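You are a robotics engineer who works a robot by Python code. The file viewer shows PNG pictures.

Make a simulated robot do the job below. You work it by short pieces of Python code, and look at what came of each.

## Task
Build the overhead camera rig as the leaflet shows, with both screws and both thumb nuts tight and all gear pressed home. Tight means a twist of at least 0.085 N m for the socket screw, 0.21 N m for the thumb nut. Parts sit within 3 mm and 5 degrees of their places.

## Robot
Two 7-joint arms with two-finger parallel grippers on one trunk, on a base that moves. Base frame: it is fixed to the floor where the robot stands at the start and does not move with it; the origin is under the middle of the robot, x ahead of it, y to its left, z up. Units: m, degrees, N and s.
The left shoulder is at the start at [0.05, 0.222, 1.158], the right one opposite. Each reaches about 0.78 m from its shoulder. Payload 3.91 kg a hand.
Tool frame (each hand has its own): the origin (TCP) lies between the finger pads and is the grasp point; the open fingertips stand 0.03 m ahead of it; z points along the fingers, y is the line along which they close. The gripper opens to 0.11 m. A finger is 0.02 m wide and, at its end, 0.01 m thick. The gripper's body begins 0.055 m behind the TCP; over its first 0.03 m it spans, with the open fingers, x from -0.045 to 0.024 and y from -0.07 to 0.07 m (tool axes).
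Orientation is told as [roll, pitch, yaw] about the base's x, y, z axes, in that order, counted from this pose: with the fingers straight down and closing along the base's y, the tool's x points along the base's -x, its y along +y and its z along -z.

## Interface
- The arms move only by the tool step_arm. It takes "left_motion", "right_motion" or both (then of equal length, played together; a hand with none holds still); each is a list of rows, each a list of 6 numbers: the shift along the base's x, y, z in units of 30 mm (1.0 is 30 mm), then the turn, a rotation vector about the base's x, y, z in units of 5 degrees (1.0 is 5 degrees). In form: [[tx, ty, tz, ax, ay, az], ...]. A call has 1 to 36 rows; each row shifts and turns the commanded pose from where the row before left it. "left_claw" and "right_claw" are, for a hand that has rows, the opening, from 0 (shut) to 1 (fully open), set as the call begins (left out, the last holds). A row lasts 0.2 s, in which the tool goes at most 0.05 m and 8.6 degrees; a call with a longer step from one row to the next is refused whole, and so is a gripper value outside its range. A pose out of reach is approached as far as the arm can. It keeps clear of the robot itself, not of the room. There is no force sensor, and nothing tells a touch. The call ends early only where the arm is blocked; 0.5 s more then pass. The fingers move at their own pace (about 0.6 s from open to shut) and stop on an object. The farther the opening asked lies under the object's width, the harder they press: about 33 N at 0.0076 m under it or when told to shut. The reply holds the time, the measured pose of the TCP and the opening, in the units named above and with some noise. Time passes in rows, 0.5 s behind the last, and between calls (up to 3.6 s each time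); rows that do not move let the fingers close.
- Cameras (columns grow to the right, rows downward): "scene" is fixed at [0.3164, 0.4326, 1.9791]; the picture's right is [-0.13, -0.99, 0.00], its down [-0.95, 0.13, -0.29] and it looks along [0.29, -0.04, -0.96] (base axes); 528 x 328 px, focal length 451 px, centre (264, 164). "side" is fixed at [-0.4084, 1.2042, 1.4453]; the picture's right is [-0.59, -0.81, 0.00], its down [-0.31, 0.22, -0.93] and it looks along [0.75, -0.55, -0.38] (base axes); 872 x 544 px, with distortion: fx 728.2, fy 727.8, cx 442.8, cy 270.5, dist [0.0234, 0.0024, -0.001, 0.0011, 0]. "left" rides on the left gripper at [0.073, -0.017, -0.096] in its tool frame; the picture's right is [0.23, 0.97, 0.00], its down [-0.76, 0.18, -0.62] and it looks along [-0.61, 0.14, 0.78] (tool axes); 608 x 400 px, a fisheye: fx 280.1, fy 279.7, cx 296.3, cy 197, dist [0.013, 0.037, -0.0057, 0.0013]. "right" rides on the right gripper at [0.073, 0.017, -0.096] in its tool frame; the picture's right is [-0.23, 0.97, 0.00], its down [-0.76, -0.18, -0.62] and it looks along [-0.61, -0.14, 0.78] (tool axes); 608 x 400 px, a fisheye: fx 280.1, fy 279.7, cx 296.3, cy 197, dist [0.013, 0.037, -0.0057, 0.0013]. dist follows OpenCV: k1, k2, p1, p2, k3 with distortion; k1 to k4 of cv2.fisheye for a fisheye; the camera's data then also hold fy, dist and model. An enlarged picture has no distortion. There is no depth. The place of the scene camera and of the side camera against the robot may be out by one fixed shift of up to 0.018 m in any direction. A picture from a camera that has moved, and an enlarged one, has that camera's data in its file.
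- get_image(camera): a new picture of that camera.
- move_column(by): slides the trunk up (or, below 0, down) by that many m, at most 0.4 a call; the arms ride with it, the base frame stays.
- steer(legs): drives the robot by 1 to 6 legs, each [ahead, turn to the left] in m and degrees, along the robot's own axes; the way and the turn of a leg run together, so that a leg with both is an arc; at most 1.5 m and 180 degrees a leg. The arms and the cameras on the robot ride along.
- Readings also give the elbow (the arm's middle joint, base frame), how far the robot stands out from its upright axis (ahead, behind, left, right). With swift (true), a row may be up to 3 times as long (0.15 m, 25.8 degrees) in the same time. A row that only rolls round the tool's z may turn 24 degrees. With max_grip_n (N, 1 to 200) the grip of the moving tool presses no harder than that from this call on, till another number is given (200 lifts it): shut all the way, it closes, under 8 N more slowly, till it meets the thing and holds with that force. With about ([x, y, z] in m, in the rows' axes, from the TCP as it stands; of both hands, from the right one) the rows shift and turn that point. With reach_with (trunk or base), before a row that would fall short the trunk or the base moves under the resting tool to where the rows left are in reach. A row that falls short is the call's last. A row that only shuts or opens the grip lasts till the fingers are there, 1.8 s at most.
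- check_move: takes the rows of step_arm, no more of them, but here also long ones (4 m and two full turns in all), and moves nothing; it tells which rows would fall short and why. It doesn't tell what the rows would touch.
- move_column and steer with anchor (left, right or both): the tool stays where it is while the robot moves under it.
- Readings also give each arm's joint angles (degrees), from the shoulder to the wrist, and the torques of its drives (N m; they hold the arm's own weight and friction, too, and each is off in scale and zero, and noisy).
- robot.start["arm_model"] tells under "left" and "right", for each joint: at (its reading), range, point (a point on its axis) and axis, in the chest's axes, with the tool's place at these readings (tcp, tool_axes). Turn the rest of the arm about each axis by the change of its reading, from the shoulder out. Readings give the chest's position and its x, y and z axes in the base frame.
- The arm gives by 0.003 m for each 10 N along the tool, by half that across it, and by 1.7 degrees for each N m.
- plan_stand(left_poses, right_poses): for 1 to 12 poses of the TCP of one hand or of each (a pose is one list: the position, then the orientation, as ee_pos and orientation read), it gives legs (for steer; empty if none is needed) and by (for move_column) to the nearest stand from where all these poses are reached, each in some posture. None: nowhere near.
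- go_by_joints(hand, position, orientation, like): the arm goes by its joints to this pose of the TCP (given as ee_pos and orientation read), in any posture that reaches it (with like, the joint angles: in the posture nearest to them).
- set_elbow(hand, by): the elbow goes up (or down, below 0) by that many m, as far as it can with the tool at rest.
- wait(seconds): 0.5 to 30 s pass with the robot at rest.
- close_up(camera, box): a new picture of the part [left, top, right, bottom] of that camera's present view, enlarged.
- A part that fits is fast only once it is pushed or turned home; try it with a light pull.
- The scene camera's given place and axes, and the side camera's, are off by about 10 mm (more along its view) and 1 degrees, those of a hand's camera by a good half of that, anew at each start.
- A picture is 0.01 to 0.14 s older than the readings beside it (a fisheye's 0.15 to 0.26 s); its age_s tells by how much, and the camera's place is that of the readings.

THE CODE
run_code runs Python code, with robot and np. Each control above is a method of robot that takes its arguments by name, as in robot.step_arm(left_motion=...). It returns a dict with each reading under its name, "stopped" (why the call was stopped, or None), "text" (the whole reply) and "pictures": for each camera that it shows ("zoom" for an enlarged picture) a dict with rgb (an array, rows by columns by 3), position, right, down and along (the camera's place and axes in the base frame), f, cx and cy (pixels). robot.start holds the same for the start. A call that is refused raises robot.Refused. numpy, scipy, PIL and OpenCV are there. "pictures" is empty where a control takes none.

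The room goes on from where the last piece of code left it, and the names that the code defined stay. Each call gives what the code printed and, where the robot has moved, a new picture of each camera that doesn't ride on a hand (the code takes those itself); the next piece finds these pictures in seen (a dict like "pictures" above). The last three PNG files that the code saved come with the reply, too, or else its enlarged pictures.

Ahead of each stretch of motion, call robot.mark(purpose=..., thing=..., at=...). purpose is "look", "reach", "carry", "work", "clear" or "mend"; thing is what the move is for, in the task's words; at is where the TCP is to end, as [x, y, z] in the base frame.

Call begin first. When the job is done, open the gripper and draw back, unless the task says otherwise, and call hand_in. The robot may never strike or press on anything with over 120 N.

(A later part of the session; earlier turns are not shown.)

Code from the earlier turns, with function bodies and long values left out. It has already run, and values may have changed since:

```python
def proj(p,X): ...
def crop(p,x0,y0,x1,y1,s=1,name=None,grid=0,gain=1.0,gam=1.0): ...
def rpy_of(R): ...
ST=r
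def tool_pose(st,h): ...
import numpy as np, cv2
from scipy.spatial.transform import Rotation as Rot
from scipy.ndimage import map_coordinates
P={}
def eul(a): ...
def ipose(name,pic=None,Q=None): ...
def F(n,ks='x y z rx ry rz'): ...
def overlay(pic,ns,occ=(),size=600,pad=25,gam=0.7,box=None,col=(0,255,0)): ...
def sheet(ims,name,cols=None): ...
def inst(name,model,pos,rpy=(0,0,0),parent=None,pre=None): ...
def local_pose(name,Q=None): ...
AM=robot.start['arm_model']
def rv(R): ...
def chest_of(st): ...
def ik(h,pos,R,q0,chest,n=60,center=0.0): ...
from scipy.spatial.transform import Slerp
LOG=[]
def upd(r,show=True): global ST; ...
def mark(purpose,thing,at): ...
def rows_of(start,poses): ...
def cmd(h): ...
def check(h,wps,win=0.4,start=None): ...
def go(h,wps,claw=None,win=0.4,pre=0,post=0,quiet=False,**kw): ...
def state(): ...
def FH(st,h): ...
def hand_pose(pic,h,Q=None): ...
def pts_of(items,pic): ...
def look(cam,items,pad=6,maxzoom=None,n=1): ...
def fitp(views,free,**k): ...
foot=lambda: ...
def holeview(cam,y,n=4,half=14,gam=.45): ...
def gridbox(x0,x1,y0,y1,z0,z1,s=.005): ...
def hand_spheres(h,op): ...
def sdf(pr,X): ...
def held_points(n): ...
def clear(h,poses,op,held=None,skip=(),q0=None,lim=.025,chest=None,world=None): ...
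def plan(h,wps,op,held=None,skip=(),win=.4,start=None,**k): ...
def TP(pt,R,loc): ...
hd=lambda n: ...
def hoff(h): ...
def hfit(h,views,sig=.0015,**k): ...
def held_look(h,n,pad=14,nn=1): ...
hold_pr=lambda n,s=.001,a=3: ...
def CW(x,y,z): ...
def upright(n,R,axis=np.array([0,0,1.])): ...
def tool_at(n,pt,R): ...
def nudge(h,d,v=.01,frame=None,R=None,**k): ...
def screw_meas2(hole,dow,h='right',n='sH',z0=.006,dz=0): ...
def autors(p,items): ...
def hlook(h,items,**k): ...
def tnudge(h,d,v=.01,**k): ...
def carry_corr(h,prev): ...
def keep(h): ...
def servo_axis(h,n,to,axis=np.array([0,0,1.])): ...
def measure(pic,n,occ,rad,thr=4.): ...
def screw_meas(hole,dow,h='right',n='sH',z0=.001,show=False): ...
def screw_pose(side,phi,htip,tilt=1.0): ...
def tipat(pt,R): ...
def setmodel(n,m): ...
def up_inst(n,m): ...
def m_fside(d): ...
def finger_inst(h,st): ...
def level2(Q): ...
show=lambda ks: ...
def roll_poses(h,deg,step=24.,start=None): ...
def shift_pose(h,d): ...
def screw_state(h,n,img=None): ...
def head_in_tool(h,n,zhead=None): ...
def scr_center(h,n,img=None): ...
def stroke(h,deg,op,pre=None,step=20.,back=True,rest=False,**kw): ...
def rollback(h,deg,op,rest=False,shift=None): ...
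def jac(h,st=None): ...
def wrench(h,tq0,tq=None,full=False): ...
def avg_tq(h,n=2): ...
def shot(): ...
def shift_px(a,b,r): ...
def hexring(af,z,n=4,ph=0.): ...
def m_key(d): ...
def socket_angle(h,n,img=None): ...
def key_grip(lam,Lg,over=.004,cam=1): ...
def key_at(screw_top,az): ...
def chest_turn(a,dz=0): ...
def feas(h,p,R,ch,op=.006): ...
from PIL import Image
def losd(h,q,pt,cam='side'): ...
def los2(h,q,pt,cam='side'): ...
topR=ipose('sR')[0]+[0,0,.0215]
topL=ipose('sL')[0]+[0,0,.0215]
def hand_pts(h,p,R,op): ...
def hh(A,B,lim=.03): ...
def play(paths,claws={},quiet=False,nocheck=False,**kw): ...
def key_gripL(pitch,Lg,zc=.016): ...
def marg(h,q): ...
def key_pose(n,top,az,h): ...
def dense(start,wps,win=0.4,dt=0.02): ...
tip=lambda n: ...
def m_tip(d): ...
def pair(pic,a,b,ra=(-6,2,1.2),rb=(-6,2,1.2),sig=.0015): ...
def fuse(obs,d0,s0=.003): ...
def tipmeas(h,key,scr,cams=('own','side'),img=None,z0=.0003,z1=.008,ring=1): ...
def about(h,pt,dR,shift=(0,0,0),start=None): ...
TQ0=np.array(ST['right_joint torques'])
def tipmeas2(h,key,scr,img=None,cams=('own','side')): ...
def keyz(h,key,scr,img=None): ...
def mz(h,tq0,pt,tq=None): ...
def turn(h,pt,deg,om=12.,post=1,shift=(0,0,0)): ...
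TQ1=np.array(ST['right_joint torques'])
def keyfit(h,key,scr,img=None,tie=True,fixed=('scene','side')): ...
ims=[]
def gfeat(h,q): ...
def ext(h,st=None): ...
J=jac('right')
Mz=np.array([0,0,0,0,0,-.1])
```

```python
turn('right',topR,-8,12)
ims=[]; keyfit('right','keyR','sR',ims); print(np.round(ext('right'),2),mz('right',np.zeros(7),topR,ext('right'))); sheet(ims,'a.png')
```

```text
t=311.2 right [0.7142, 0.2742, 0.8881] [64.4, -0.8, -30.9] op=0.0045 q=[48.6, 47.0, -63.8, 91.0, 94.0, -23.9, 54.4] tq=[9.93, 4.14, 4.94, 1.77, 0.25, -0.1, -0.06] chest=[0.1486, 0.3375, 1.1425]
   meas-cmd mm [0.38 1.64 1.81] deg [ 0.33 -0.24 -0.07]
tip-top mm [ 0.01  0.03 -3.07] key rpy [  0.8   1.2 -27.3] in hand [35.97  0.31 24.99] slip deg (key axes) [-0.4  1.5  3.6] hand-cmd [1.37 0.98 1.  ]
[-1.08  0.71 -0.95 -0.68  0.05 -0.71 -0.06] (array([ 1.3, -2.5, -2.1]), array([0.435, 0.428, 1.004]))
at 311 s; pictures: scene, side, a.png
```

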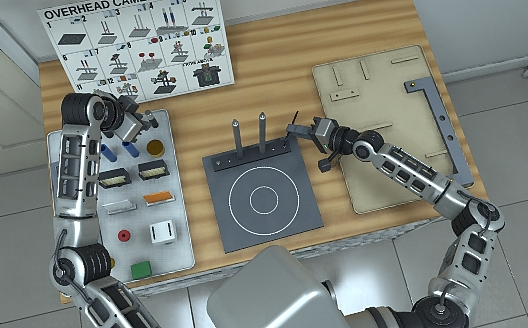

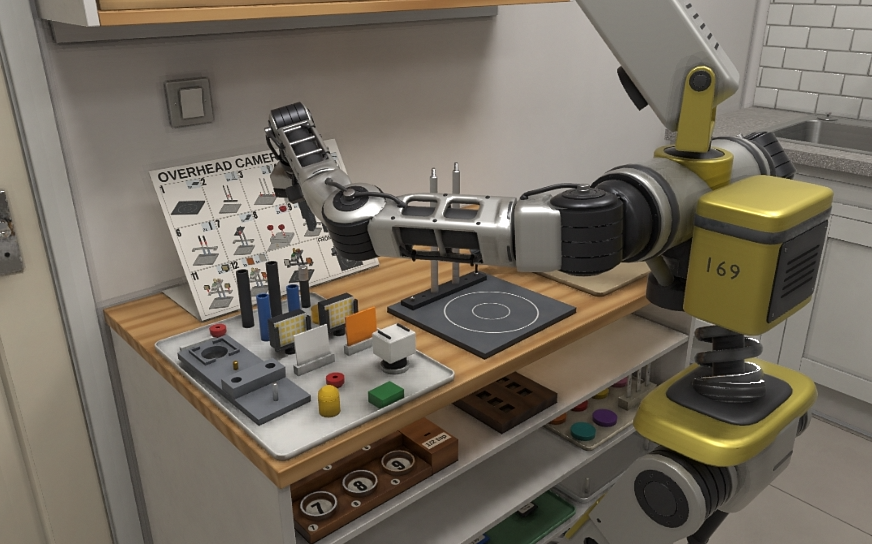

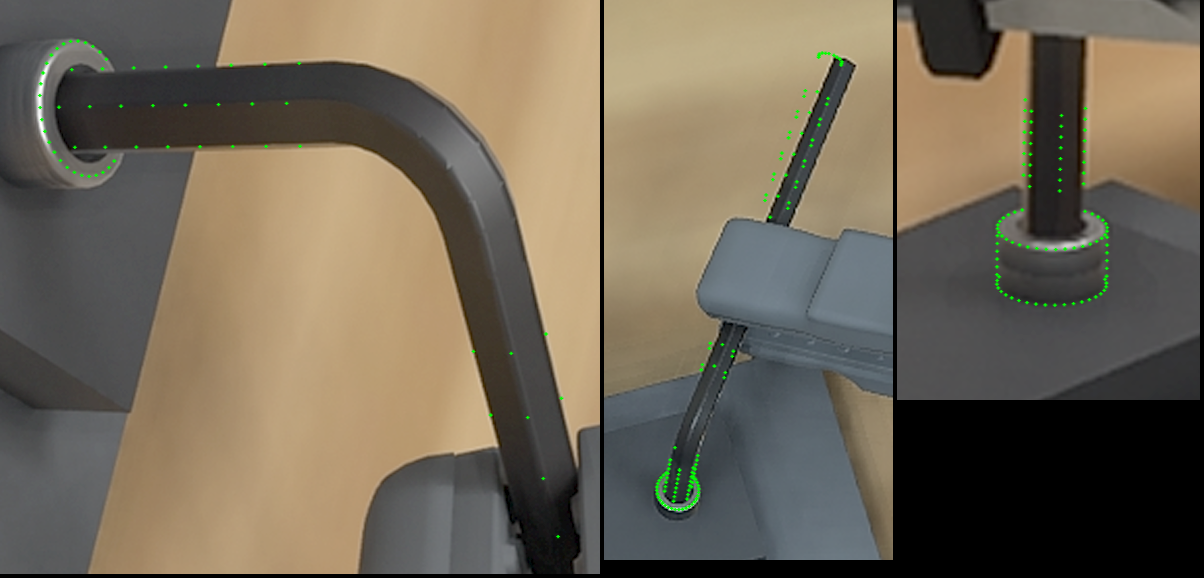

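```python
def keyfit(h,key,scr,img=None,fixed=('scene','side')):
    S=state()
    for k in FH(S,h): P[k]=0.
    dd=ipose(scr)[0]-tip(key); P[FH(S,h)[0]]=dd[0]; P[FH(S,h)[1]]=dd[1]
    inst('kk','key',local_pose(key)[0],pre=local_pose(key)[1],parent=h); inst('sh','shead',ipose(scr)[0]); inst('ss','screwS',ipose(scr)[0])
    P['tip:z0']=.006; P['tip:z1']=.016; P['tip:ring']=0; inst('tp','tip',(0,0,-P['key:S']),parent='kk')
    p=hlook(h,['kk','sh'],pad=8,n=2); ps=look('scene',['kk','sh'],n=3); pd_=look('side',['tp','ss'],n=3); pd_['nogrip']=True
    pr=hold_pr('kk',.0005,1.); pr.update({k:(0,.0015) for k in FH(S,h)[:3]}); c=ipose(scr)[0]
    def ex(Q): t,R=ipose('kk',None,Q); return ((t-R[:,2]*(P['key:S']-.0015))-c)[:2]/.00005
    fitp([(p,['sh'])],FH(S,h)[:3],rads=(-6,2),prior=pr,verbose=False,extra=ex,occ=('kk',))
    pr.update(hold_pr('kk',.001,3.))
    fitp([(p,['kk','sh'])]+[(ps,['kk'])]*('scene' in fixed)+[(pd_,['tp'])]*('side' in fixed),FH(S,h)+F('kk'),rads=(4,3,2,1.5),prior=pr,verbose=False,occ=('sh',),extra=ex)
    t,R=ipose('kk'); th,Rh=hand_pose(None,h); e=Rot.from_matrix(R).as_euler('xyz',degrees=True)
    print('tip-top mm',np.round((tip('kk')-ipose(scr)[0]-[0,0,.022])*1000,2),'key rpy',np.round(e,1),'in hand',np.round((t-th)@Rh*1000,2),'slip deg (key axes)',np.round(np.degrees(rv((Rh@local_pose(key)[1]).T@R)),1),'hand-cmd',np.round(hoff(h)*1000,2))
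    if img is not None: img+=[overlay(p,['kk','sh'],size=600,pad=20,gam=.6),overlay(ps,['kk','sh'],size=560),overlay(pd_,['tp','ss'],size=400)]
    return e
SGT=np.array([.5,.55,.25,.25,.09,.09,.035])
def twist(h,pt,st=None,sm=.04):
    st=st or ST; J=jac(h,st); t,_=tool_pose(st,h); r=np.array(pt)-t; Sx=np.array([[0,-r[2],r[1]],[r[2],0,-r[0]],[-r[1],r[0],0]])
    A=np.c_[J[:3].T+J[3:].T@Sx,J[3:].T]/SGT[:,None]; H=A.T@A+np.diag([.01,.01,.01,1/sm**2,1/sm**2,0]); x=np.linalg.solve(H,A.T@(ext(h,st)/SGT))
    return 'F %s  twist CW %.3f (+-%.3f)'%(np.round(x[:3],1),-x[5],np.sqrt(np.linalg.inv(H)[5,5]))
ims=[]; keyfit('right','keyR','sR',ims); sheet(ims,'a.png')
for l in LOG[-8:]: print(l['t'],twist('right',topR,l))
```

```text
tip-top mm [-0.    0.01 -2.73] key rpy [  0.6   0.1 -31.3] in hand [36.13  0.7  24.88] slip deg (key axes) [-0.5  0.4 -0.3] hand-cmd [0.94 1.17 0.96]
302.3 F [-0.1 -0.2  0.5]  twist CW 0.010 (+-0.090)
303.6 F [-0.1 -0.1  0.2]  twist CW 0.091 (+-0.094)
304.9 F [-0.1 -0.2  0.4]  twist CW -0.029 (+-0.094)
306.2 F [-1.3  0.9 -2.6]  twist CW -0.057 (+-0.096)
307.5 F [1.7 0.2 1.7]  twist CW -0.022 (+-0.095)
308.8 F [ 1.8  0.2 -1.7]  twist CW -0.079 (+-0.096)
310.1 F [-0.1 -0.4 -2.7]  twist CW 0.050 (+-0.103)
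311.2 F [-2.5 -2.7 -0.9]  twist CW -0.001 (+-0.107)
at 311 s; pictures: a.png
```

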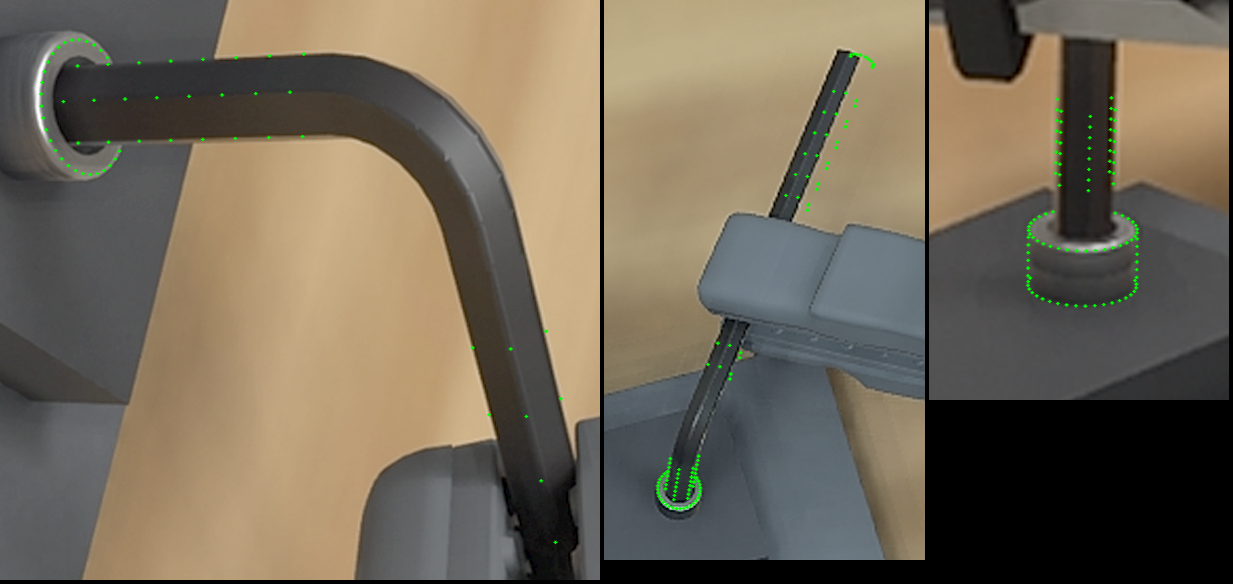

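```python
def keyaz(scr,az0,zk=.0515,rs=(.06,.07,.08,.087)):
    c=ipose(scr)[0]+[0,0,zk]; u=lambda a:np.c_[np.cos(np.radians(a)),np.sin(np.radians(a)),0*a]
    pic=look('scene',[c+.09*u(np.array([az0-10,az0+10.])),c+.055*u(np.array([az0-10,az0+10.]))],n=3); g=pic['rgb'].mean(2); out=[]
    for r in rs:
        a=np.arange(az0-9,az0+9,.05); uv=proj(pic,c+r*u(a)); v=map_coordinates(g,[uv[:,1]-.5,uv[:,0]-.5],order=1); m=v<(v.min()+np.percentile(v,80))/2; out.append((a[m].min()+a[m].max())/2)
    return np.round(out,1)
def handaz(h,key): R=hand_pose(None,h)[1]@local_pose(key)[1]; return np.degrees(np.arctan2(R[1,0],R[0,0]))
a=handaz('right','keyR'); print(round(a,1),keyaz('sR',a))
st=cmd('right'); ps_=[about('right',topR,eul((0,0,-x)),start=st) for x in np.arange(3,42,3.)]
print(robot.check_move(right_motion=rows_of(st,ps_))['text']); clear('right',ps_,.0045,held='keyR',skip=('sR',))
turn('right',topR,-14,14)
a=handaz('right','keyR'); print(round(a,1),keyaz('sR',a)); print(twist('right',topR),np.round(ext('right'),2))
ims=[]; keyfit('right','keyR','sR',ims,fixed=('side',)); sheet(ims,'a.png')
```

```text
-31.0 [-29.6 -29.7 -29.6 -29.6]
every row is in reach
13 rows; ik err 0.0000; q min [ 21.  31. -67.  94.   0. -53.  66.] max [ 50.  49. -40. 113.  84. -20. 131.] end [ 21.  31. -40. 113.   0. -53. 131.] elbow [ 0.348 -0.008  0.905]
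   near: held-col 1.9@0, held-plate 12.4@0, finger-col 21.3@0
t=312.6 right [0.7058, 0.2705, 0.887] [64.6, -0.9, -44.6] op=0.0045 q=[39.5, 46.7, -56.3, 101.6, 43.9, -26.0, 103.9] tq=[8.66, 4.43, 4.32, 2.23, 0.11, 0.32, -0.08] chest=[0.1485, 0.3375, 1.1417]
   meas-cmd mm [1.82 1.42 0.71] deg [ 0.34 -0.53  0.23]
-44.8 [-43.5 -43.4 -43.3 -43.3]
F [-0.8 -0.2 -2.4]  twist CW -0.026 (+-0.104) [-1.29  0.75 -1.32 -0.79  0.2  -0.41 -0.08]
tip-top mm [ 0.02  0.03 -3.32] key rpy [  1.4   0.2 -42. ] in hand [36.25  0.24 24.6 ] slip deg (key axes) [-0.   0.5  2.7] hand-cmd [1.21 1.12 0.62]
at 313 s; pictures: scene, side, a.png
```

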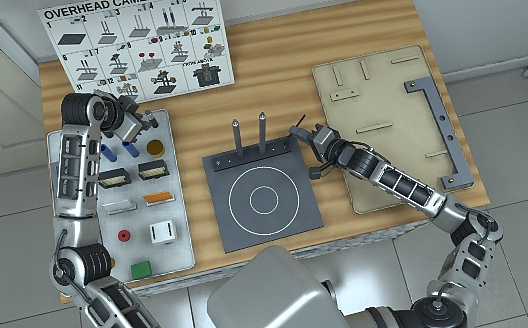

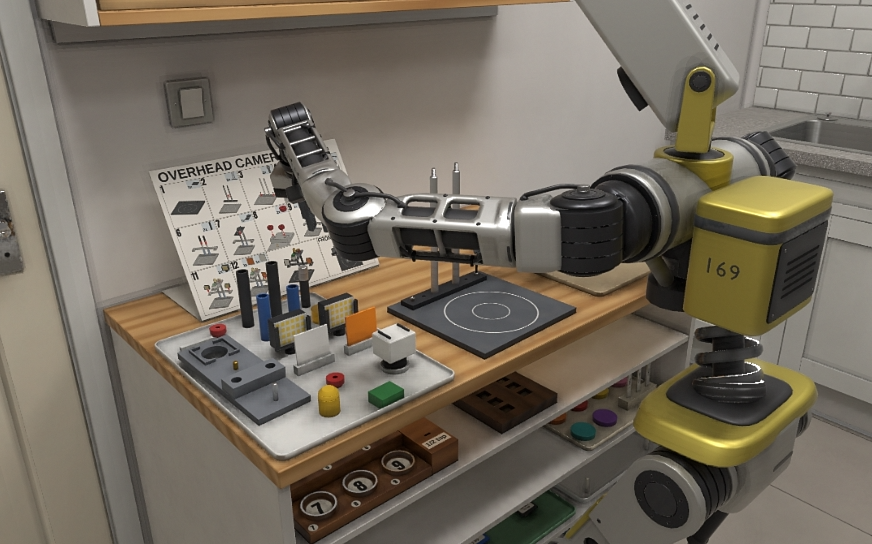

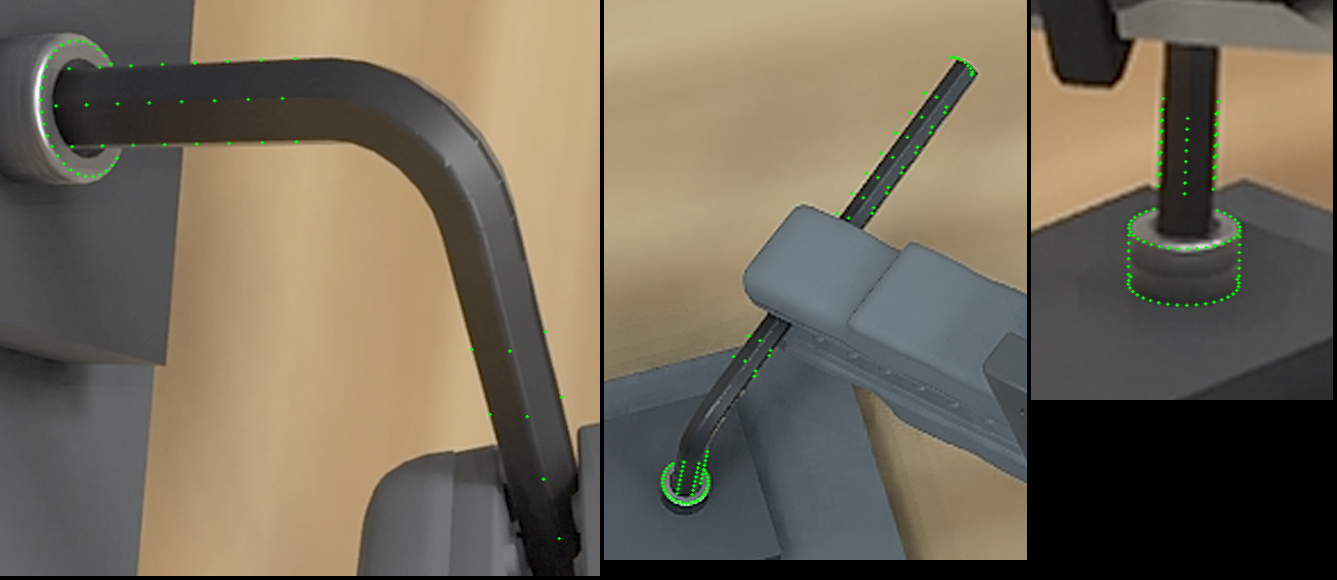

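```python
p=hlook('right',['sRh'],pad=3,n=6); ps=look('scene',['sRh'],n=6); pd_=look('side',['sR'],n=6)
def zoomed(p,pts,pad,size,gam=.5):
    uv=proj(p,pts_of(pts,p)); lo=uv.min(0)-pad; hi=uv.max(0)+pad; return crop(p,lo[0],lo[1],hi[0],hi[1],size/(hi-lo).max(),gam=gam)['rgb']
print(screw_state('right','sR'))
sheet([zoomed(p,['sRh'],25,700),zoomed(ps,['sRh'],10,450),zoomed(pd_,['sR'],12,450)],'a.png')
```

```text
-5.53131936743867
at 313 s; pictures: a.png
```

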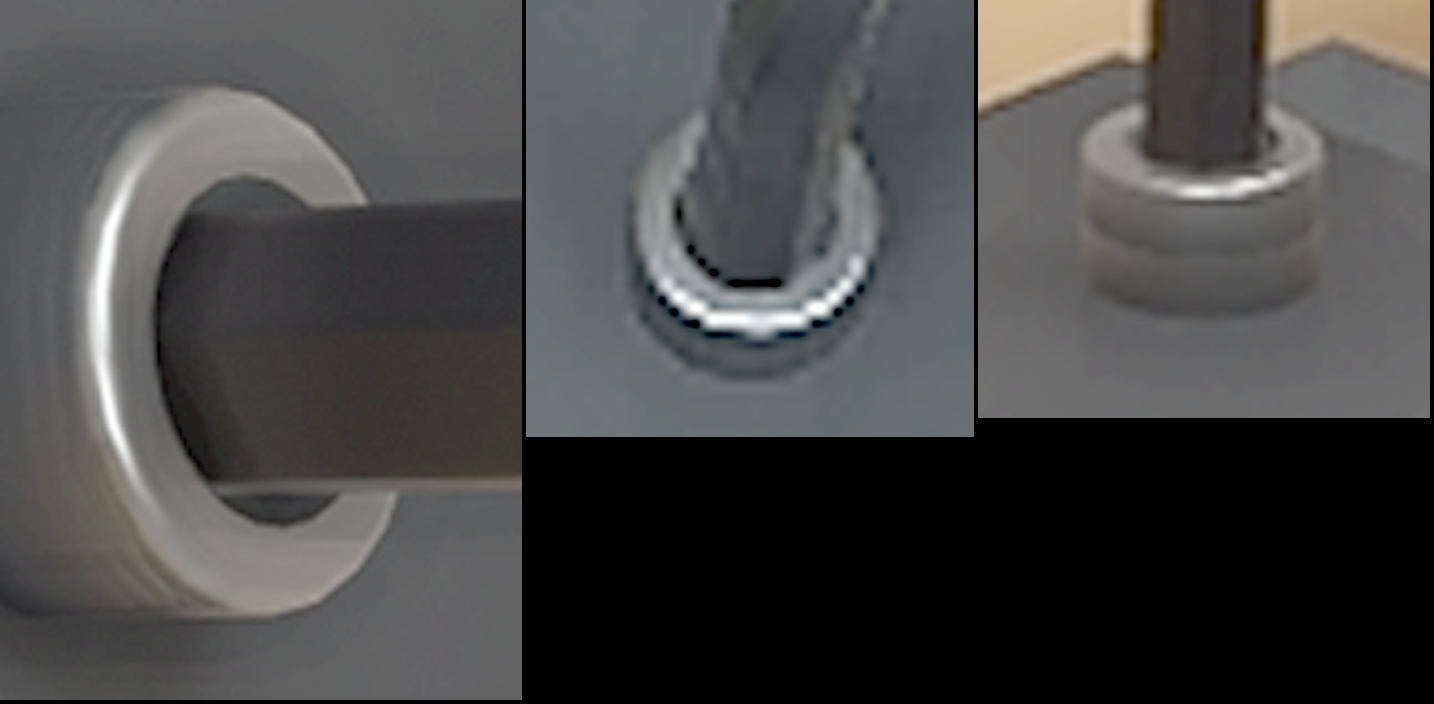

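```python
st=cmd('right'); ps_=[about('right',topR,eul((0,0,-x)),start=st) for x in np.arange(4,84,4.)]
print(robot.check_move(right_motion=rows_of(st,ps_))['text']); clear('right',ps_,.0045,held='keyR',skip=('sR',))
turn('right',topR,-28,20)
a=handaz('right','keyR'); print(round(a,1),keyaz('sR',a)); print(twist('right',topR),np.round(ext('right'),2))
ims=[]; keyfit('right','keyR','sR',ims,fixed=('side',)); sheet(ims,'a.png')
```

```text
every row is in reach
20 rows; ik err 0.0000; q min [ 18.  -5. -51.  93. -52. -98. 111.] max [ 35.  45. -39. 113.  34. -31. 158.] end [ 23.  -5. -43.  93. -52. -98. 158.] elbow [0.347 0.177 0.876]
   near: held-col 1.9@0, held-plate 12.4@0, finger-col 21.2@19, cam-col 21.7@19
t=314.4 right [0.6855, 0.2694, 0.8883] [64.4, -1.0, -72.5] op=0.0045 q=[21.6, 29.6, -40.4, 112.6, -3.3, -56.2, 133.4] tq=[7.26, 1.42, 2.2, 3.8, 0.15, 0.12, 0.04] chest=[0.1485, 0.3372, 1.1421]
   meas-cmd mm [ 2.28 -0.11  2.01] deg [-0.1  -0.46  0.33]
-72.6 [-70.5 -70.4 -70.4 -70.3]
F [-1.7  1.6 -3. ]  twist CW 0.251 (+-0.094) [-1.09 -0.35 -1.65 -0.68  0.64 -0.41  0.04]
tip-top mm [ 0.01  0.01 -2.92] key rpy [  0.7   0.4 -70.2] in hand [36.08  0.33 24.7 ] slip deg (key axes) [-0.4  0.8  2.4] hand-cmd [1.61 1.27 1.05]
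at 314 s; pictures: scene, side, a.png
```

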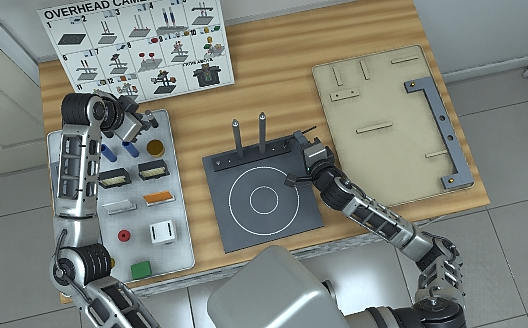

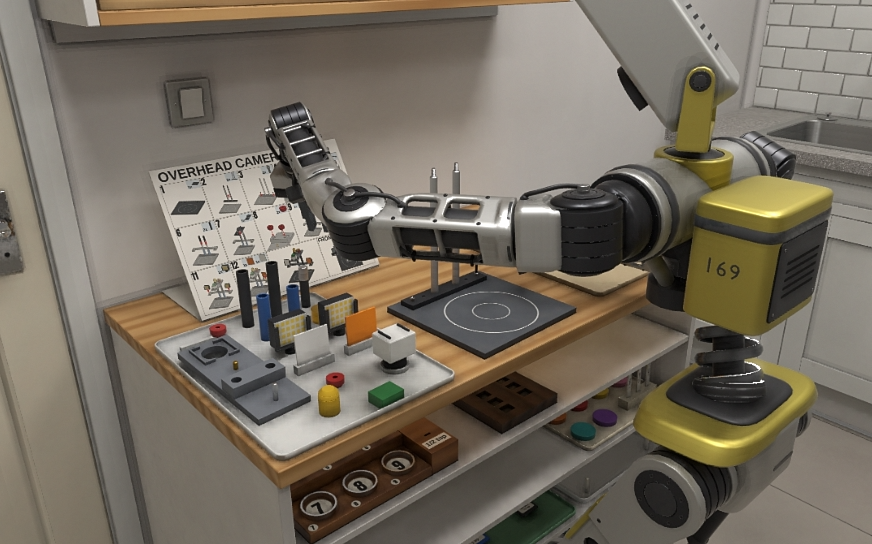

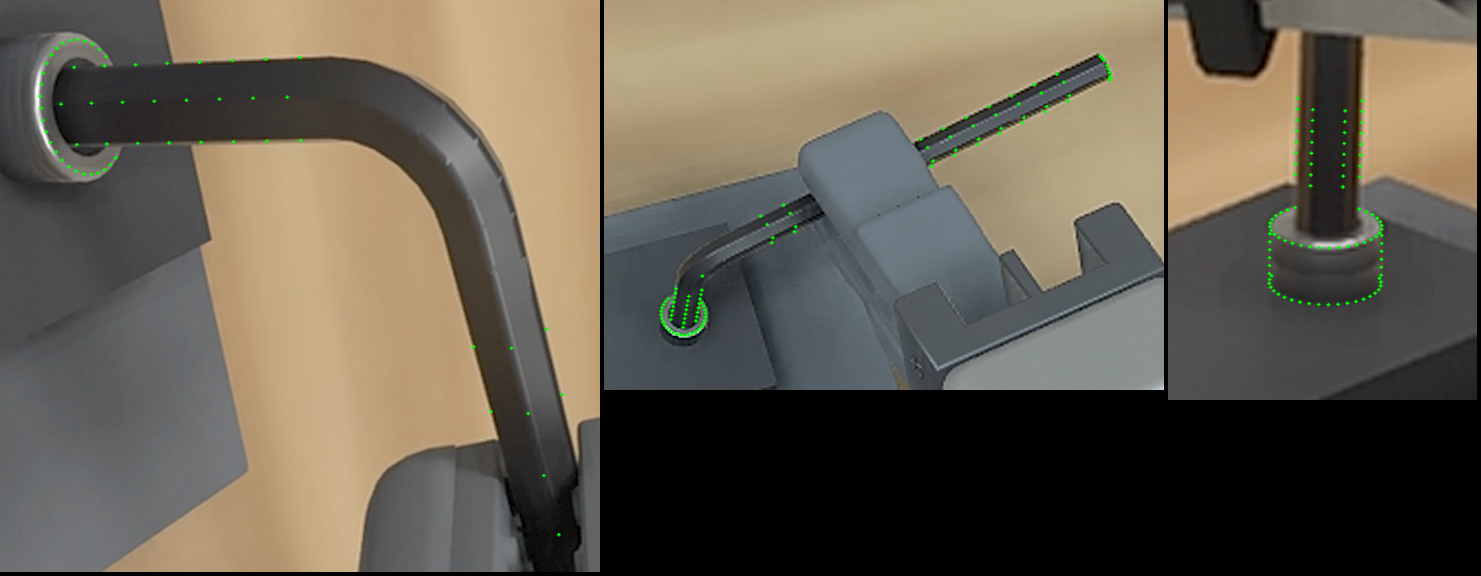

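```python
turn('right',topR,-20,16)
a=handaz('right','keyR'); print(round(a,1),keyaz('sR',a+2)); print(twist('right',topR),np.round(ext('right'),2))
ims=[]; keyfit('right','keyR','sR',ims,fixed=('side',)); sheet(ims,'a.png')
```

```text
t=316.1 right [0.6715, 0.2765, 0.8876] [64.2, -1.2, -92.7] op=0.0045 q=[18.6, 14.9, -40.6, 110.8, -26.7, -74.7, 142.0] tq=[7.54, -1.88, 1.11, 4.91, 0.18, 0.4, 0.16] chest=[0.1487, 0.3371, 1.1421]
   meas-cmd mm [1.74 0.8  1.31] deg [-0.45 -0.19  0.12]
-92.8 [-89.9 -89.9 -89.8 -89.8]
F [-2.3  3.2 -1.3]  twist CW 0.360 (+-0.093) [-0.46 -1.16 -1.36  0.06  0.84 -0.03  0.16]
tip-top mm [-0.01 -0.01 -2.15] key rpy [  0.3   0.8 -93.6] in hand [35.81  1.02 24.11] slip deg (key axes) [-0.8  1.3 -0.8] hand-cmd [1.92 1.41 1.06]
at 316 s; pictures: scene, side, a.png
```

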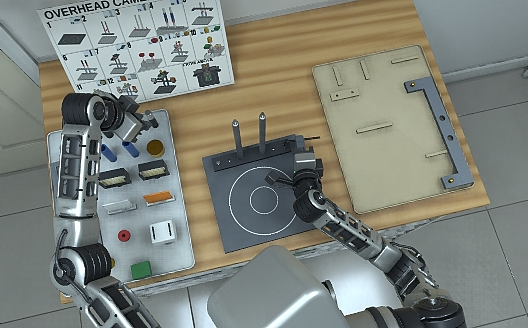

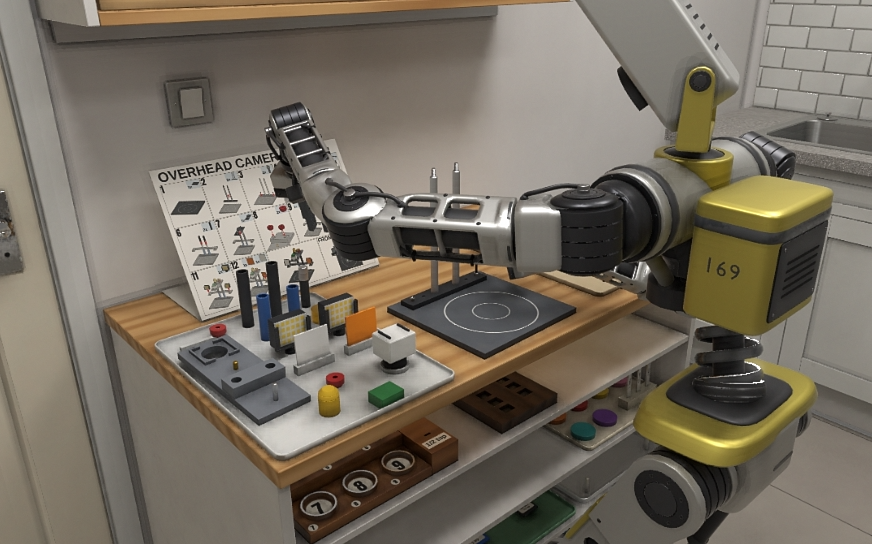

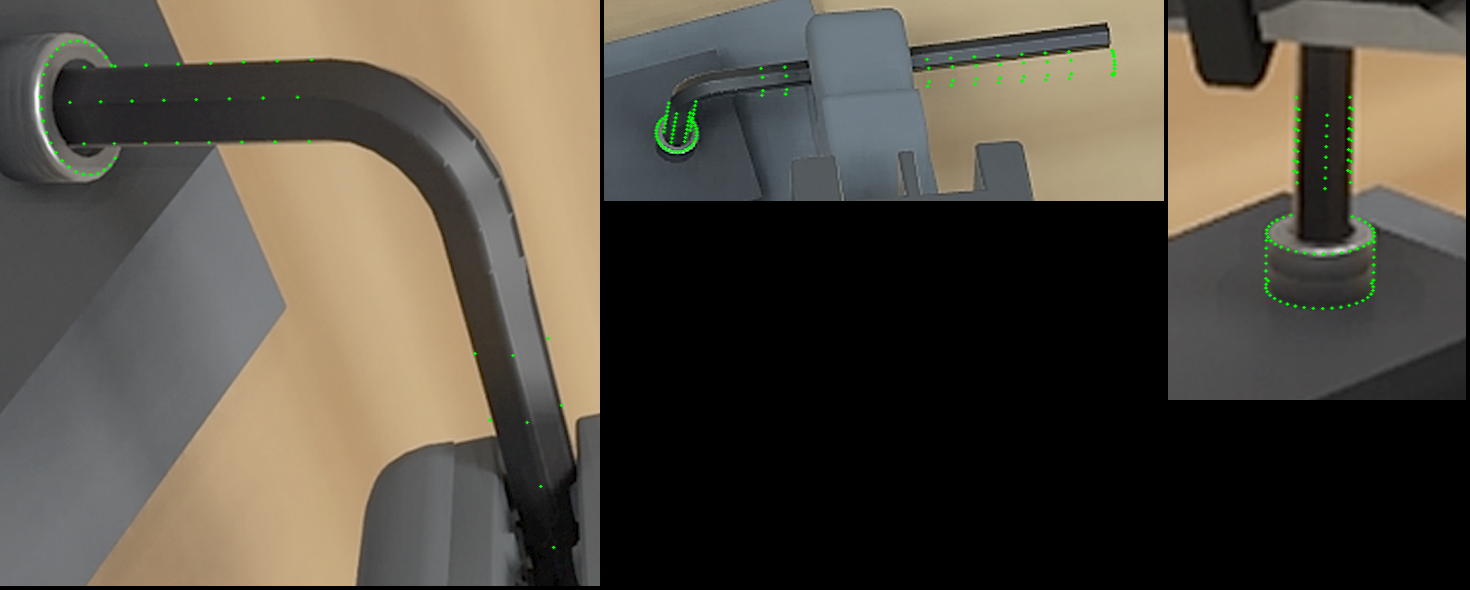

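```python
def avg_ext(h,n=3):
    a=[ext(h)]
    for i in range(n): upd(robot.wait(seconds=.5)); a.append(ext(h))
    print(np.round(a,2)); return np.mean(a,0)
def twist_e(h,pt,e,sm=.04,sg=SGT):
    J=jac(h); t,_=tool_pose(ST,h); r=np.array(pt)-t; Sx=np.array([[0,-r[2],r[1]],[r[2],0,-r[0]],[-r[1],r[0],0]])
    A=np.c_[J[:3].T+J[3:].T@Sx,J[3:].T]/sg[:,None]; H=A.T@A+np.diag([.01,.01,.01,1/sm**2,1/sm**2,0]); x=np.linalg.solve(H,A.T@(e/sg))
    return 'F %s  twist CW %.3f (+-%.3f)'%(np.round(x[:3],1),-x[5],np.sqrt(np.linalg.inv(H)[5,5]))
e1=avg_ext('right'); print(twist_e('right',topR,e1))
st=cmd('right'); play({'right':[about('right',topR,eul((0,0,x)),start=st) for x in(3,6,7,6,5,5)]})
e0=avg_ext('right'); print(twist_e('right',topR,e0)); print('difference',twist_e('right',topR,e1-e0))
a=handaz('right','keyR'); print(round(a,1),keyaz('sR',a+2))
Image.new('RGB',(8,8)).save('a.png')
```

```text
[[-0.46 -1.16 -1.36  0.06  0.84 -0.03  0.16]
 [-0.88 -1.57 -1.62  0.01  0.63  0.11  0.2 ]
 [-0.75 -1.27 -1.45  0.01  0.63  0.11  0.18]
 [-0.65 -1.22 -1.45 -0.03  0.66  0.16  0.14]]
F [-1.6  3.4 -1.3]  twist CW 0.352 (+-0.093)
t=319.0 right [0.6736, 0.2734, 0.8873] [64.3, -0.8, -88.0] op=0.0045 q=[18.7, 18.5, -40.3, 112.3, -21.6, -70.8, 140.4] tq=[7.27, -1.65, 1.14, 4.74, -0.14, 0.74, 0.06] chest=[0.1487, 0.3371, 1.1421]
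   meas-cmd mm [ 0.63 -0.39  1.01] deg [-0.03 -0.31 -0.17]
[[-0.72 -1.56 -1.64 -0.06  0.49  0.29  0.06]
 [-0.25 -1.33 -1.47 -0.03  0.6   0.32  0.02]
 [-0.47 -1.19 -1.58  0.08  0.63  0.3   0.  ]
 [-0.2  -1.02 -1.49  0.16  0.58  0.33  0.02]]
F [-0.7  2.9 -1.2]  twist CW 0.019 (+-0.093)
difference F [-0.8  0.4 -0.2]  twist CW 0.333 (+-0.093)
-88.2 [-87.  -86.9 -86.8 -86.7]
at 321 s; pictures: scene, side, a.png
```

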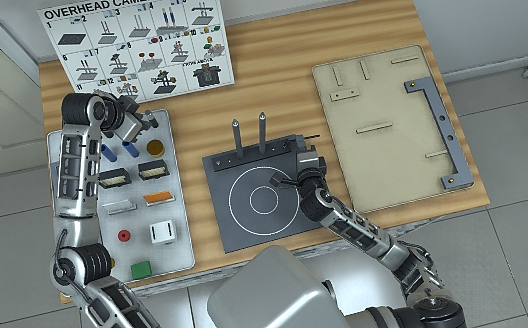

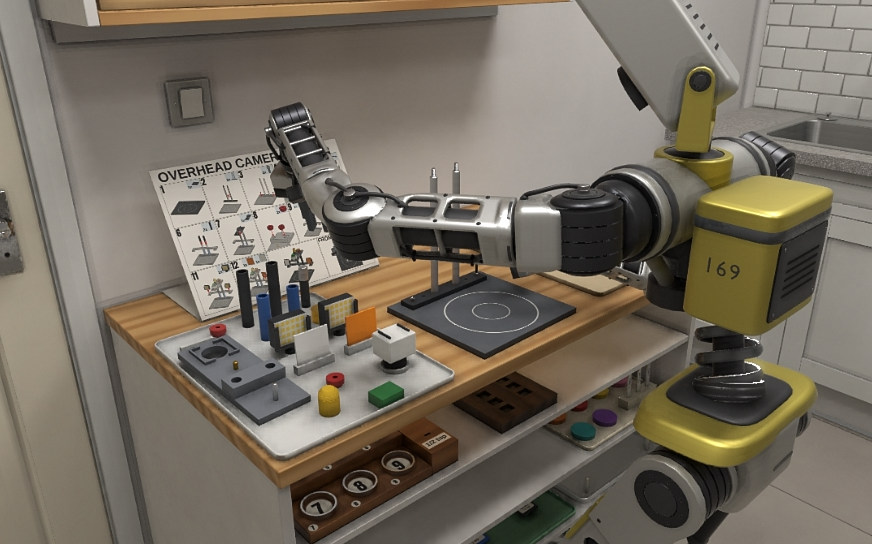

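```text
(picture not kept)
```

```python
tlk,Rlk=key_gripL(24,.074,.018)
tR_,RR_=local_pose('keyR'); Rg=RR_.T; tg=-RR_.T@tR_
print([(float(a),b,c) for a,b,c in hh(hand_pts('left',tlk,Rlk,.016),hand_pts('right',tg,Rg,.0045))])
ps_=[]
for az in np.arange(153,60,-4.):
    to,Ro=key_at(topL,az); ps_.append((to+Ro@tlk,Ro@Rlk))
clear('left',ps_[:1]*3+ps_,.0045,skip=('sL',),q0=[55,45,-60,100,60,-60,20])
for pos_ in([.66,.26,.98],[.62,.28,.99],[.62,.24,.99],[.60,.30,1.0]):
  for az in(110,130):
    for roll in(-55,-70):
        Ro=eul((0,0,az))@eul((roll,0,0)); to=np.array(pos_)
        ql,e1,_,_=ik('left',to+Ro@tlk,Ro@Rlk,[50,30,-50,100,40,-50,0],chest_of(ST),center=.05); qr,e2,_,_=ik('right',to+Ro@tg,Ro@Rg,[76,30,-74,40,72,-61,-80],chest_of(ST),center=.05)
        print(pos_,az,roll,np.round(ql),round(marg('left',ql)),np.round(qr),round(marg('right',qr)),round(e1+e2,3))
Image.new('RGB',(8,8)).save('a.png')
```

```text
[(13.5, 'finger', 'finger'), (21.7, 'body', 'body'), (22.2, 'body', 'box'), (27.9, 'box', 'body')]
27 rows; ik err 0.0000; q min [  58.   10.  -69.   22.   59.  -97. -115.] max [ 79.  47. -64. 111.  91. -73.  27.] end [  79.   10.  -69.   22.   90.  -97. -115.] elbow [0.459 0.63  1.091]
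   near: 
[0.66, 0.26, 0.98] 110 -55 [ 62.  11. -75. 113.  10. -91.  -5.] 24 [  89.   21.  -79.   74.   92. -106.  -49.] 9 0.0
[0.66, 0.26, 0.98] 110 -70 [ 53.  10. -77. 113. -13. -88. -11.] 27 [ 88.  29. -78.  92.  84. -97. -42.] 18 0.0
[0.66, 0.26, 0.98] 130 -55 [  62.   -3.  -78.  104.    3. -112.    8.] 3 [  91.   22.  -81.   79.   92. -106.  -66.] 9 0.0
[0.66, 0.26, 0.98] 130 -70 [  55.   -5.  -82.  102.  -19. -112.   -2.] 3 [ 88.  32. -78.  95.  86. -95. -61.] 20 0.0
[0.62, 0.28, 0.99] 110 -55 [ 61.  15. -75. 123.  11. -98.  -3.] 17 [  90.   21.  -79.   83.   95. -106.  -40.] 9 0.0
[0.62, 0.28, 0.99] 110 -70 [ 52.  14. -78. 124. -14. -95. -12.] 20 [ 90.  28. -78. 100.  86. -98. -33.] 17 0.0
[0.62, 0.28, 0.99] 130 -55 [  74.    1.  -88.  115.   18. -114.   24.] 1 [  92.   22.  -81.   87.   96. -107.  -57.] 8 0.013
[0.62, 0.28, 0.99] 130 -70 [  43.   -4.  -76.  113.  -34. -114.  -16.] 1 [ 89.  31. -78. 103.  88. -96. -52.] 19 0.0
[0.62, 0.24, 0.99] 110 -55 [ 63.   7. -77. 117.   9. -99.  -2.] 16 [  90.   28.  -79.   88.   96. -107.  -42.] 8 0.0
[0.62, 0.24, 0.99] 110 -70 [ 53.   6. -80. 118. -15. -97. -11.] 18 [ 89.  35. -77. 104.  87. -98. -36.] 17 0.0
[0.62, 0.24, 0.99] 130 -55 [  72.   -7.  -87.  107.   15. -114.   22.] 1 [  91.   29.  -81.   92.   96. -107.  -59.] 8 0.015
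[0.62, 0.24, 0.99] 130 -70 [  44.  -11.  -78.  105.  -34. -114.  -14.] 1 [ 89.  38. -77. 107.  89. -97. -56.] 18 0.0
[0.6, 0.3, 1.0] 110 -55 [  62.   18.  -74.  130.   12. -101.   -2.] 14 [  91.   19.  -78.   86.   97. -107.  -35.] 8 0.0
[0.6, 0.3, 1.0] 110 -70 [ 51.  17. -77. 131. -13. -98. -13.] 13 [ 91.  25. -78. 101.  87. -99. -28.] 16 0.0
[0.6, 0.3, 1.0] 130 -55 [  92.    3.  -98.  122.   37. -114.   42.] 1 [  93.   19.  -80.   89.   98. -107.  -52.] 8 0.0
[0.6, 0.3, 1.0] 130 -70 [  36.   -3.  -73.  120.  -41. -114.  -24.] 1 [ 91.  28. -77. 104.  90. -97. -47.] 18 0.0
at 321 s; pictures: a.png
```

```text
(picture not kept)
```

```python
def kpose(pos_,az,roll): return np.array(pos_,float),eul((0,0,az))@eul((roll,0,0))
def rt(to,Ro): return to+Ro@tg,Ro@Rg
HO=kpose([.64,.235,.99],104,-70)
tc,Rc=cmd('right'); d0=hoff('right')
wR=[(tc+[0,0,.012],Rc,.03),(tc+[-.008,-.01,.04],Rc,.1)]+[(np.array(p_),kpose([0,0,0],az,ro)[1]@Rg,.2,41) for p_,az,ro in(([.655,.235,.98],-45,-40),([.645,.24,1.01],25,-62))]+[(rt(*HO)[0]-d0,rt(*HO)[1],.2,41)]
plan('right',wR,.0045,held='keyR',skip=('sR',)); check('right',wR)
tl,Rl=HO[0]+HO[1]@tlk,HO[1]@Rlk; preL=tl-Rl[:,2]*.035
print(preL,np.round(rpy_of(Rl),1))
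tL,RL=cmd('left'); Rm=Slerp([0,1],Rot.from_matrix([RL,Rl]))([.5]).as_matrix()[0]
wL=[(np.array([.57,.52,1.04]),Rm,.18,35),(preL-Rl[:,2]*.02+[0,.02,0],Rl,.18,35),(preL,Rl,.06)]
plan('left',wL,.018); check('left',wL)
Image.new('RGB',(8,8)).save('a.png')
```

```text
32 rows; ik err 0.0001; q min [  18.   19.  -63.   91.  -21. -114.  -36.] max [ 78.  30. -28. 122.  76. -71. 140.] end [  78.   30.  -63.   99.   76. -108.  -36.] elbow [0.499 0.018 1.096]
   near: held-col 3.5@0, held-plate 13.9@0
32 rows; every row is in reach
    0 [ 18.  19. -40. 113. -21. -71. 140.] err 0.0000 elbow [0.338 0.051 0.876]
    6 [ 28.  25. -33. 122.   9. -85. 121.] err 0.0000 elbow [0.378 0.022 0.907]
    12 [  50.   28.  -30.  105.   55. -109.   88.] err 0.0000 elbow [0.453 0.017 0.983]
    18 [  67.   30.  -47.   93.   71. -114.   49.] err 0.0001 elbow [0.488 0.017 1.052]
    24 [  76.   30.  -59.   93.   76. -113.    7.] err 0.0000 elbow [0.499 0.02  1.088]
    30 [  78.   30.  -62.   98.   76. -109.  -34.] err 0.0000 elbow [0.499 0.018 1.096]
    31 [  78.   30.  -63.   99.   76. -108.  -36.] err 0.0000 elbow [0.499 0.018 1.096]
[0.5727 0.3167 1.0066] [ 71.6  -8.  -98.7]
16 rows; ik err 0.0000; q min [ 74.  12. -94.  63.   1. -96. -33.] max [ 83.  53. -62. 137.  85. -79.   8.] end [ 74.  12. -94. 123.   1. -94.   7.] elbow [0.45  0.636 1.059]
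   near: 
16 rows; left hand would fall short: row 15, 16 (row 15: the arm would meet the other arm; short by 0.004 m and 0.0 degrees; the last pose is in reach with the trunk moved by -0.05 m; with reach_with the robot looks for a place from which the rows are in reach)
    0 [ 83.  36. -62.  63.  85. -89. -33.] err 0.0000 elbow [0.403 0.753 1.121]
    3 [ 77.  49. -62. 104.  75. -80. -16.] err 0.0000 elbow [0.351 0.8   1.104]
    6 [ 75.  51. -66. 132.  54. -82.   1.] err 0.0000 elbow [0.345 0.803 1.098]
    9 [ 74.  32. -81. 136.  22. -91.   7.] err 0.0000 elbow [0.41  0.732 1.074]
    12 [ 74.  15. -94. 128.   1. -96.   7.] err 0.0000 elbow [0.446 0.652 1.061]
    15 [ 74.  12. -94. 123.   1. -94.   7.] err 0.0000 elbow [0.45  0.636 1.059]
at 321 s; pictures: scene, side, a.png
```

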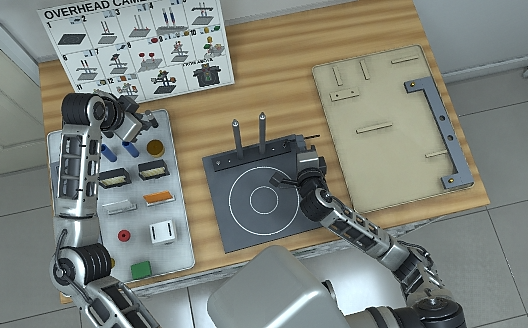

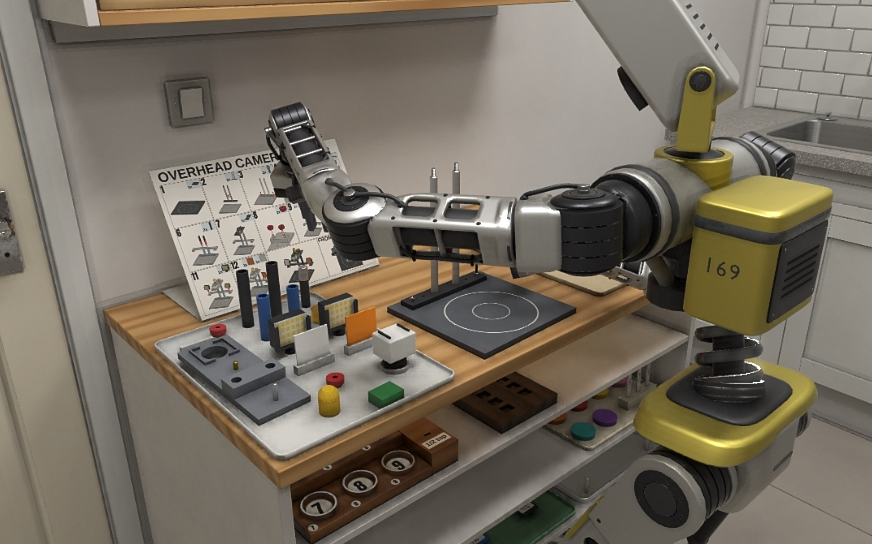

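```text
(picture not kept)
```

```python
HO=kpose([.65,.235,.955],104,-70)
wR=[(tc+[0,0,.012],Rc,.03),(tc+[-.008,-.01,.035],Rc,.1)]+[(np.array(p_),kpose([0,0,0],az,ro)[1]@Rg,.2,41) for p_,az,ro in(([.66,.235,.95],-45,-35),([.655,.24,.97],25,-58))]+[(rt(*HO)[0]-d0,rt(*HO)[1],.2,41)]
plan('right',wR,.0045,held='keyR',skip=('sR',))
tl,Rl=HO[0]+HO[1]@tlk,HO[1]@Rlk; preL=tl-Rl[:,2]*.03
wL=[(np.array([.58,.52,1.02]),Rm,.18,35),(preL-Rl[:,2]*.02+[0,.02,0],Rl,.18,35),(preL,Rl,.06)]
plan('left',wL+[(tl,Rl,.1)],.018)
pR=dense(cmd('right'),wR); pL=dense(cmd('left'),wL); n=len(pR)+2; pR+=pR[-1:]*2; pL=[cmd('left')]*(n-1-len(pL))+pL+pL[-1:]
print(n,robot.check_move(left_motion=rows_of(cmd('left'),pL+[(tl-Rl[:,2]*.015,Rl),(tl,Rl)]),right_motion=rows_of(cmd('right'),pR+pR[-1:]*2))['text'])
Image.new('RGB',(8,8)).save('a.png')
```

```text
31 rows; ik err 0.0000; q min [  18.   19.  -59.   88.  -21. -114.  -39.] max [ 71.  32. -30. 121.  69. -71. 140.] end [  71.   29.  -59.   97.   69. -108.  -39.] elbow [0.494 0.024 1.062]
   near: held-col 3.5@0, held-plate 14.0@0
17 rows; ik err 0.0000; q min [ 68.  12. -95.  63.  -6. -91. -33.] max [ 83.  52. -62. 134.  84. -77.   6.] end [ 68.  12. -94. 111.  -5. -83.   6.] elbow [0.44  0.634 1.029]
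   near: 
33 every row is in reach
at 321 s; pictures: scene, side, a.png
```

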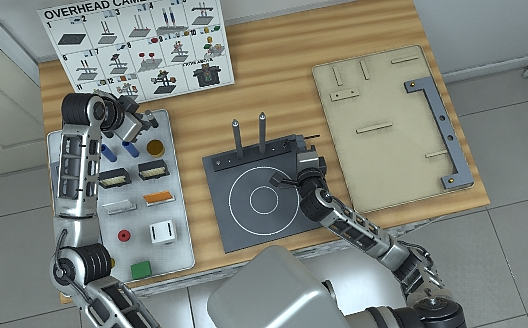

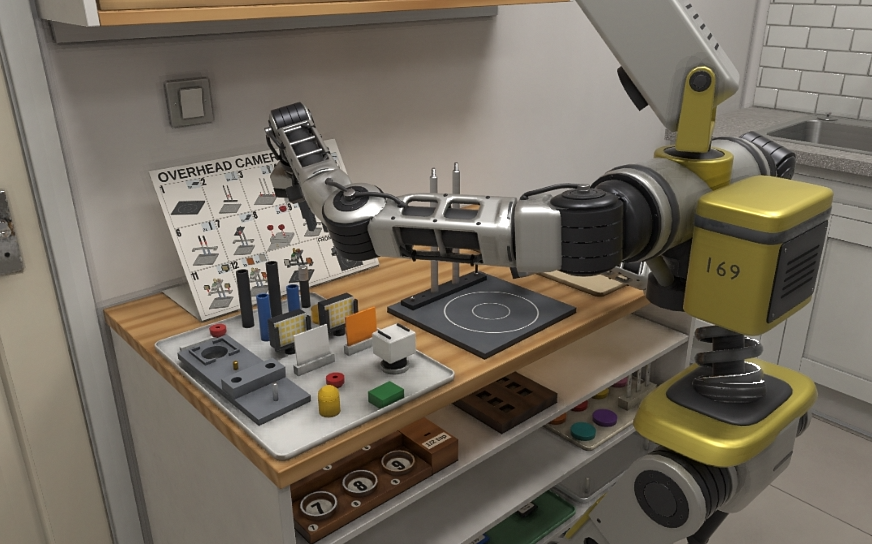

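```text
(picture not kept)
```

```python
mark('carry','hex key',rt(*HO)[0])
go('right',wR[:1],post=1)
p=hlook('right',['keyR','sRh'],pad=10,n=2); ims=[overlay(p,['keyR','sRh'],size=600)]
print(np.round(ext('right'),2),twist('right',topR)); print('socket',socket_angle('right','sR',ims),'z',screw_state('right','sR',ims))
sheet(ims,'a.png')
```

```text
t=321.8 right [0.6748, 0.2742, 0.8984] [64.1, -0.8, -87.8] op=0.0045 q=[19.5, 18.2, -39.7, 113.6, -20.4, -72.4, 139.0] tq=[8.9, -0.66, 2.66, 4.6, -0.61, 0.48, -0.03] chest=[0.1486, 0.3373, 1.1421]
   meas-cmd mm [1.83 0.41 0.11] deg [-0.03 -0.11  0.02]
[ 0.81 -0.53 -0.12 -0.14  0.01  0.01 -0.03] F [ 0.5  0.2 -0.2]  twist CW -0.047 (+-0.089)
socket 37.0 z -5.510798372141634
at 322 s; pictures: scene, side, a.png
```

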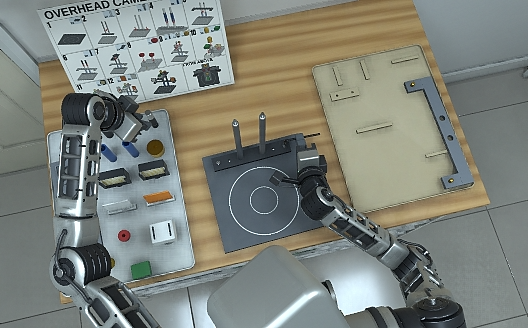

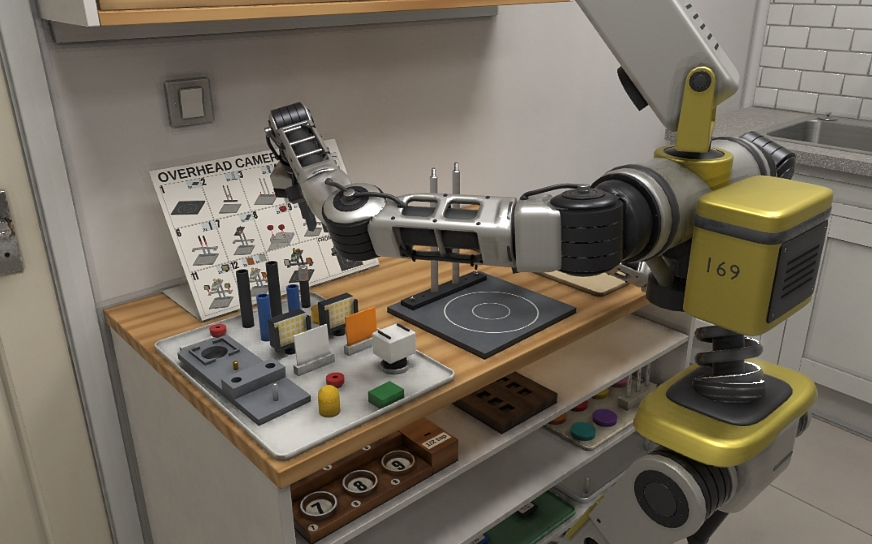

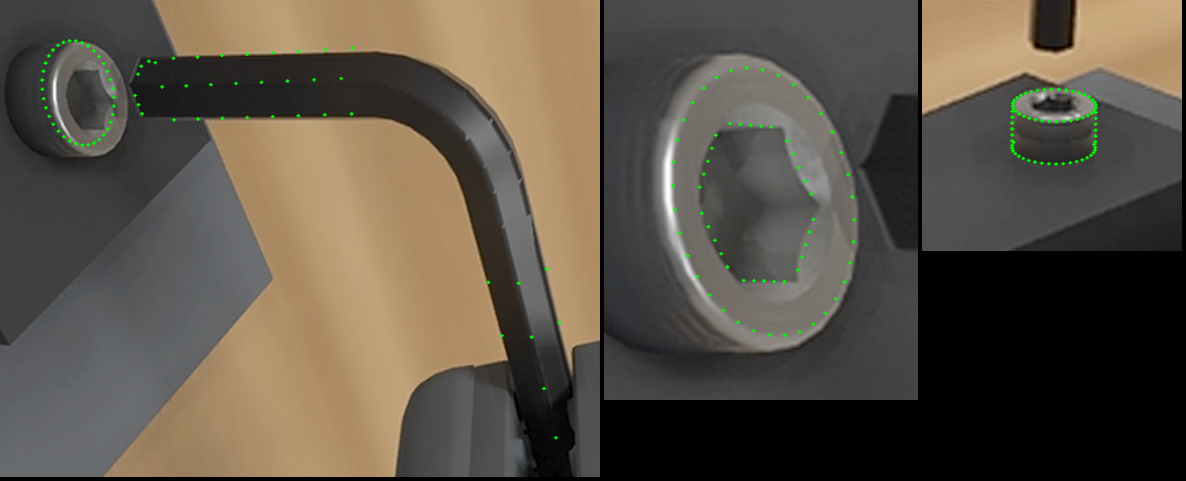

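```python
pR=dense(cmd('right'),wR[1:]); pL=dense(cmd('left'),wL); n=len(pR)+1; pR+=pR[-1:]; pL=[cmd('left')]*(n-1-len(pL))+pL+pL[-1:]
play({'right':pR,'left':pL},{'left':.018})
S=state(); pr_=hlook('right',['keyR'],pad=10,n=2); pl_=hlook('left',['keyR'],pad=14,n=2); ps=look('scene',['keyR'],n=2)
sheet([overlay(pr_,['keyR'],size=500),overlay(pl_,['keyR'],size=600),overlay(ps,['keyR'],size=500)],'a.png')
```

```text
t=328.0 right [0.6393, 0.2705, 0.9782] [-6.6, -0.1, 104.7] op=0.0045 q=[81.3, 32.2, -73.3, 96.2, 78.4, -98.6, -36.9] tq=[12.87, 0.76, 5.76, 0.83, -0.11, 0.07, -0.03] chest=[0.1487, 0.3373, 1.1417]
   meas-cmd mm [ 1.57  0.81 -0.94] deg [-0.09  0.22  0.08]
t=328.0 left [0.5868, 0.3157, 0.9714] [71.5, -8.2, -98.7] op=0.0187 q=[67.5, 12.7, -94.3, 117.8, -5.3, -88.4, 5.9] tq=[10.77, -2.26, 5.27, 2.15, -0.77, 0.11, -0.08] chest=[0.1487, 0.3373, 1.1417]
   meas-cmd mm [-0.59 -0.08  1.4 ] deg [-0.19  0.14 -0.01]
at 328 s; pictures: scene, side, a.png
```

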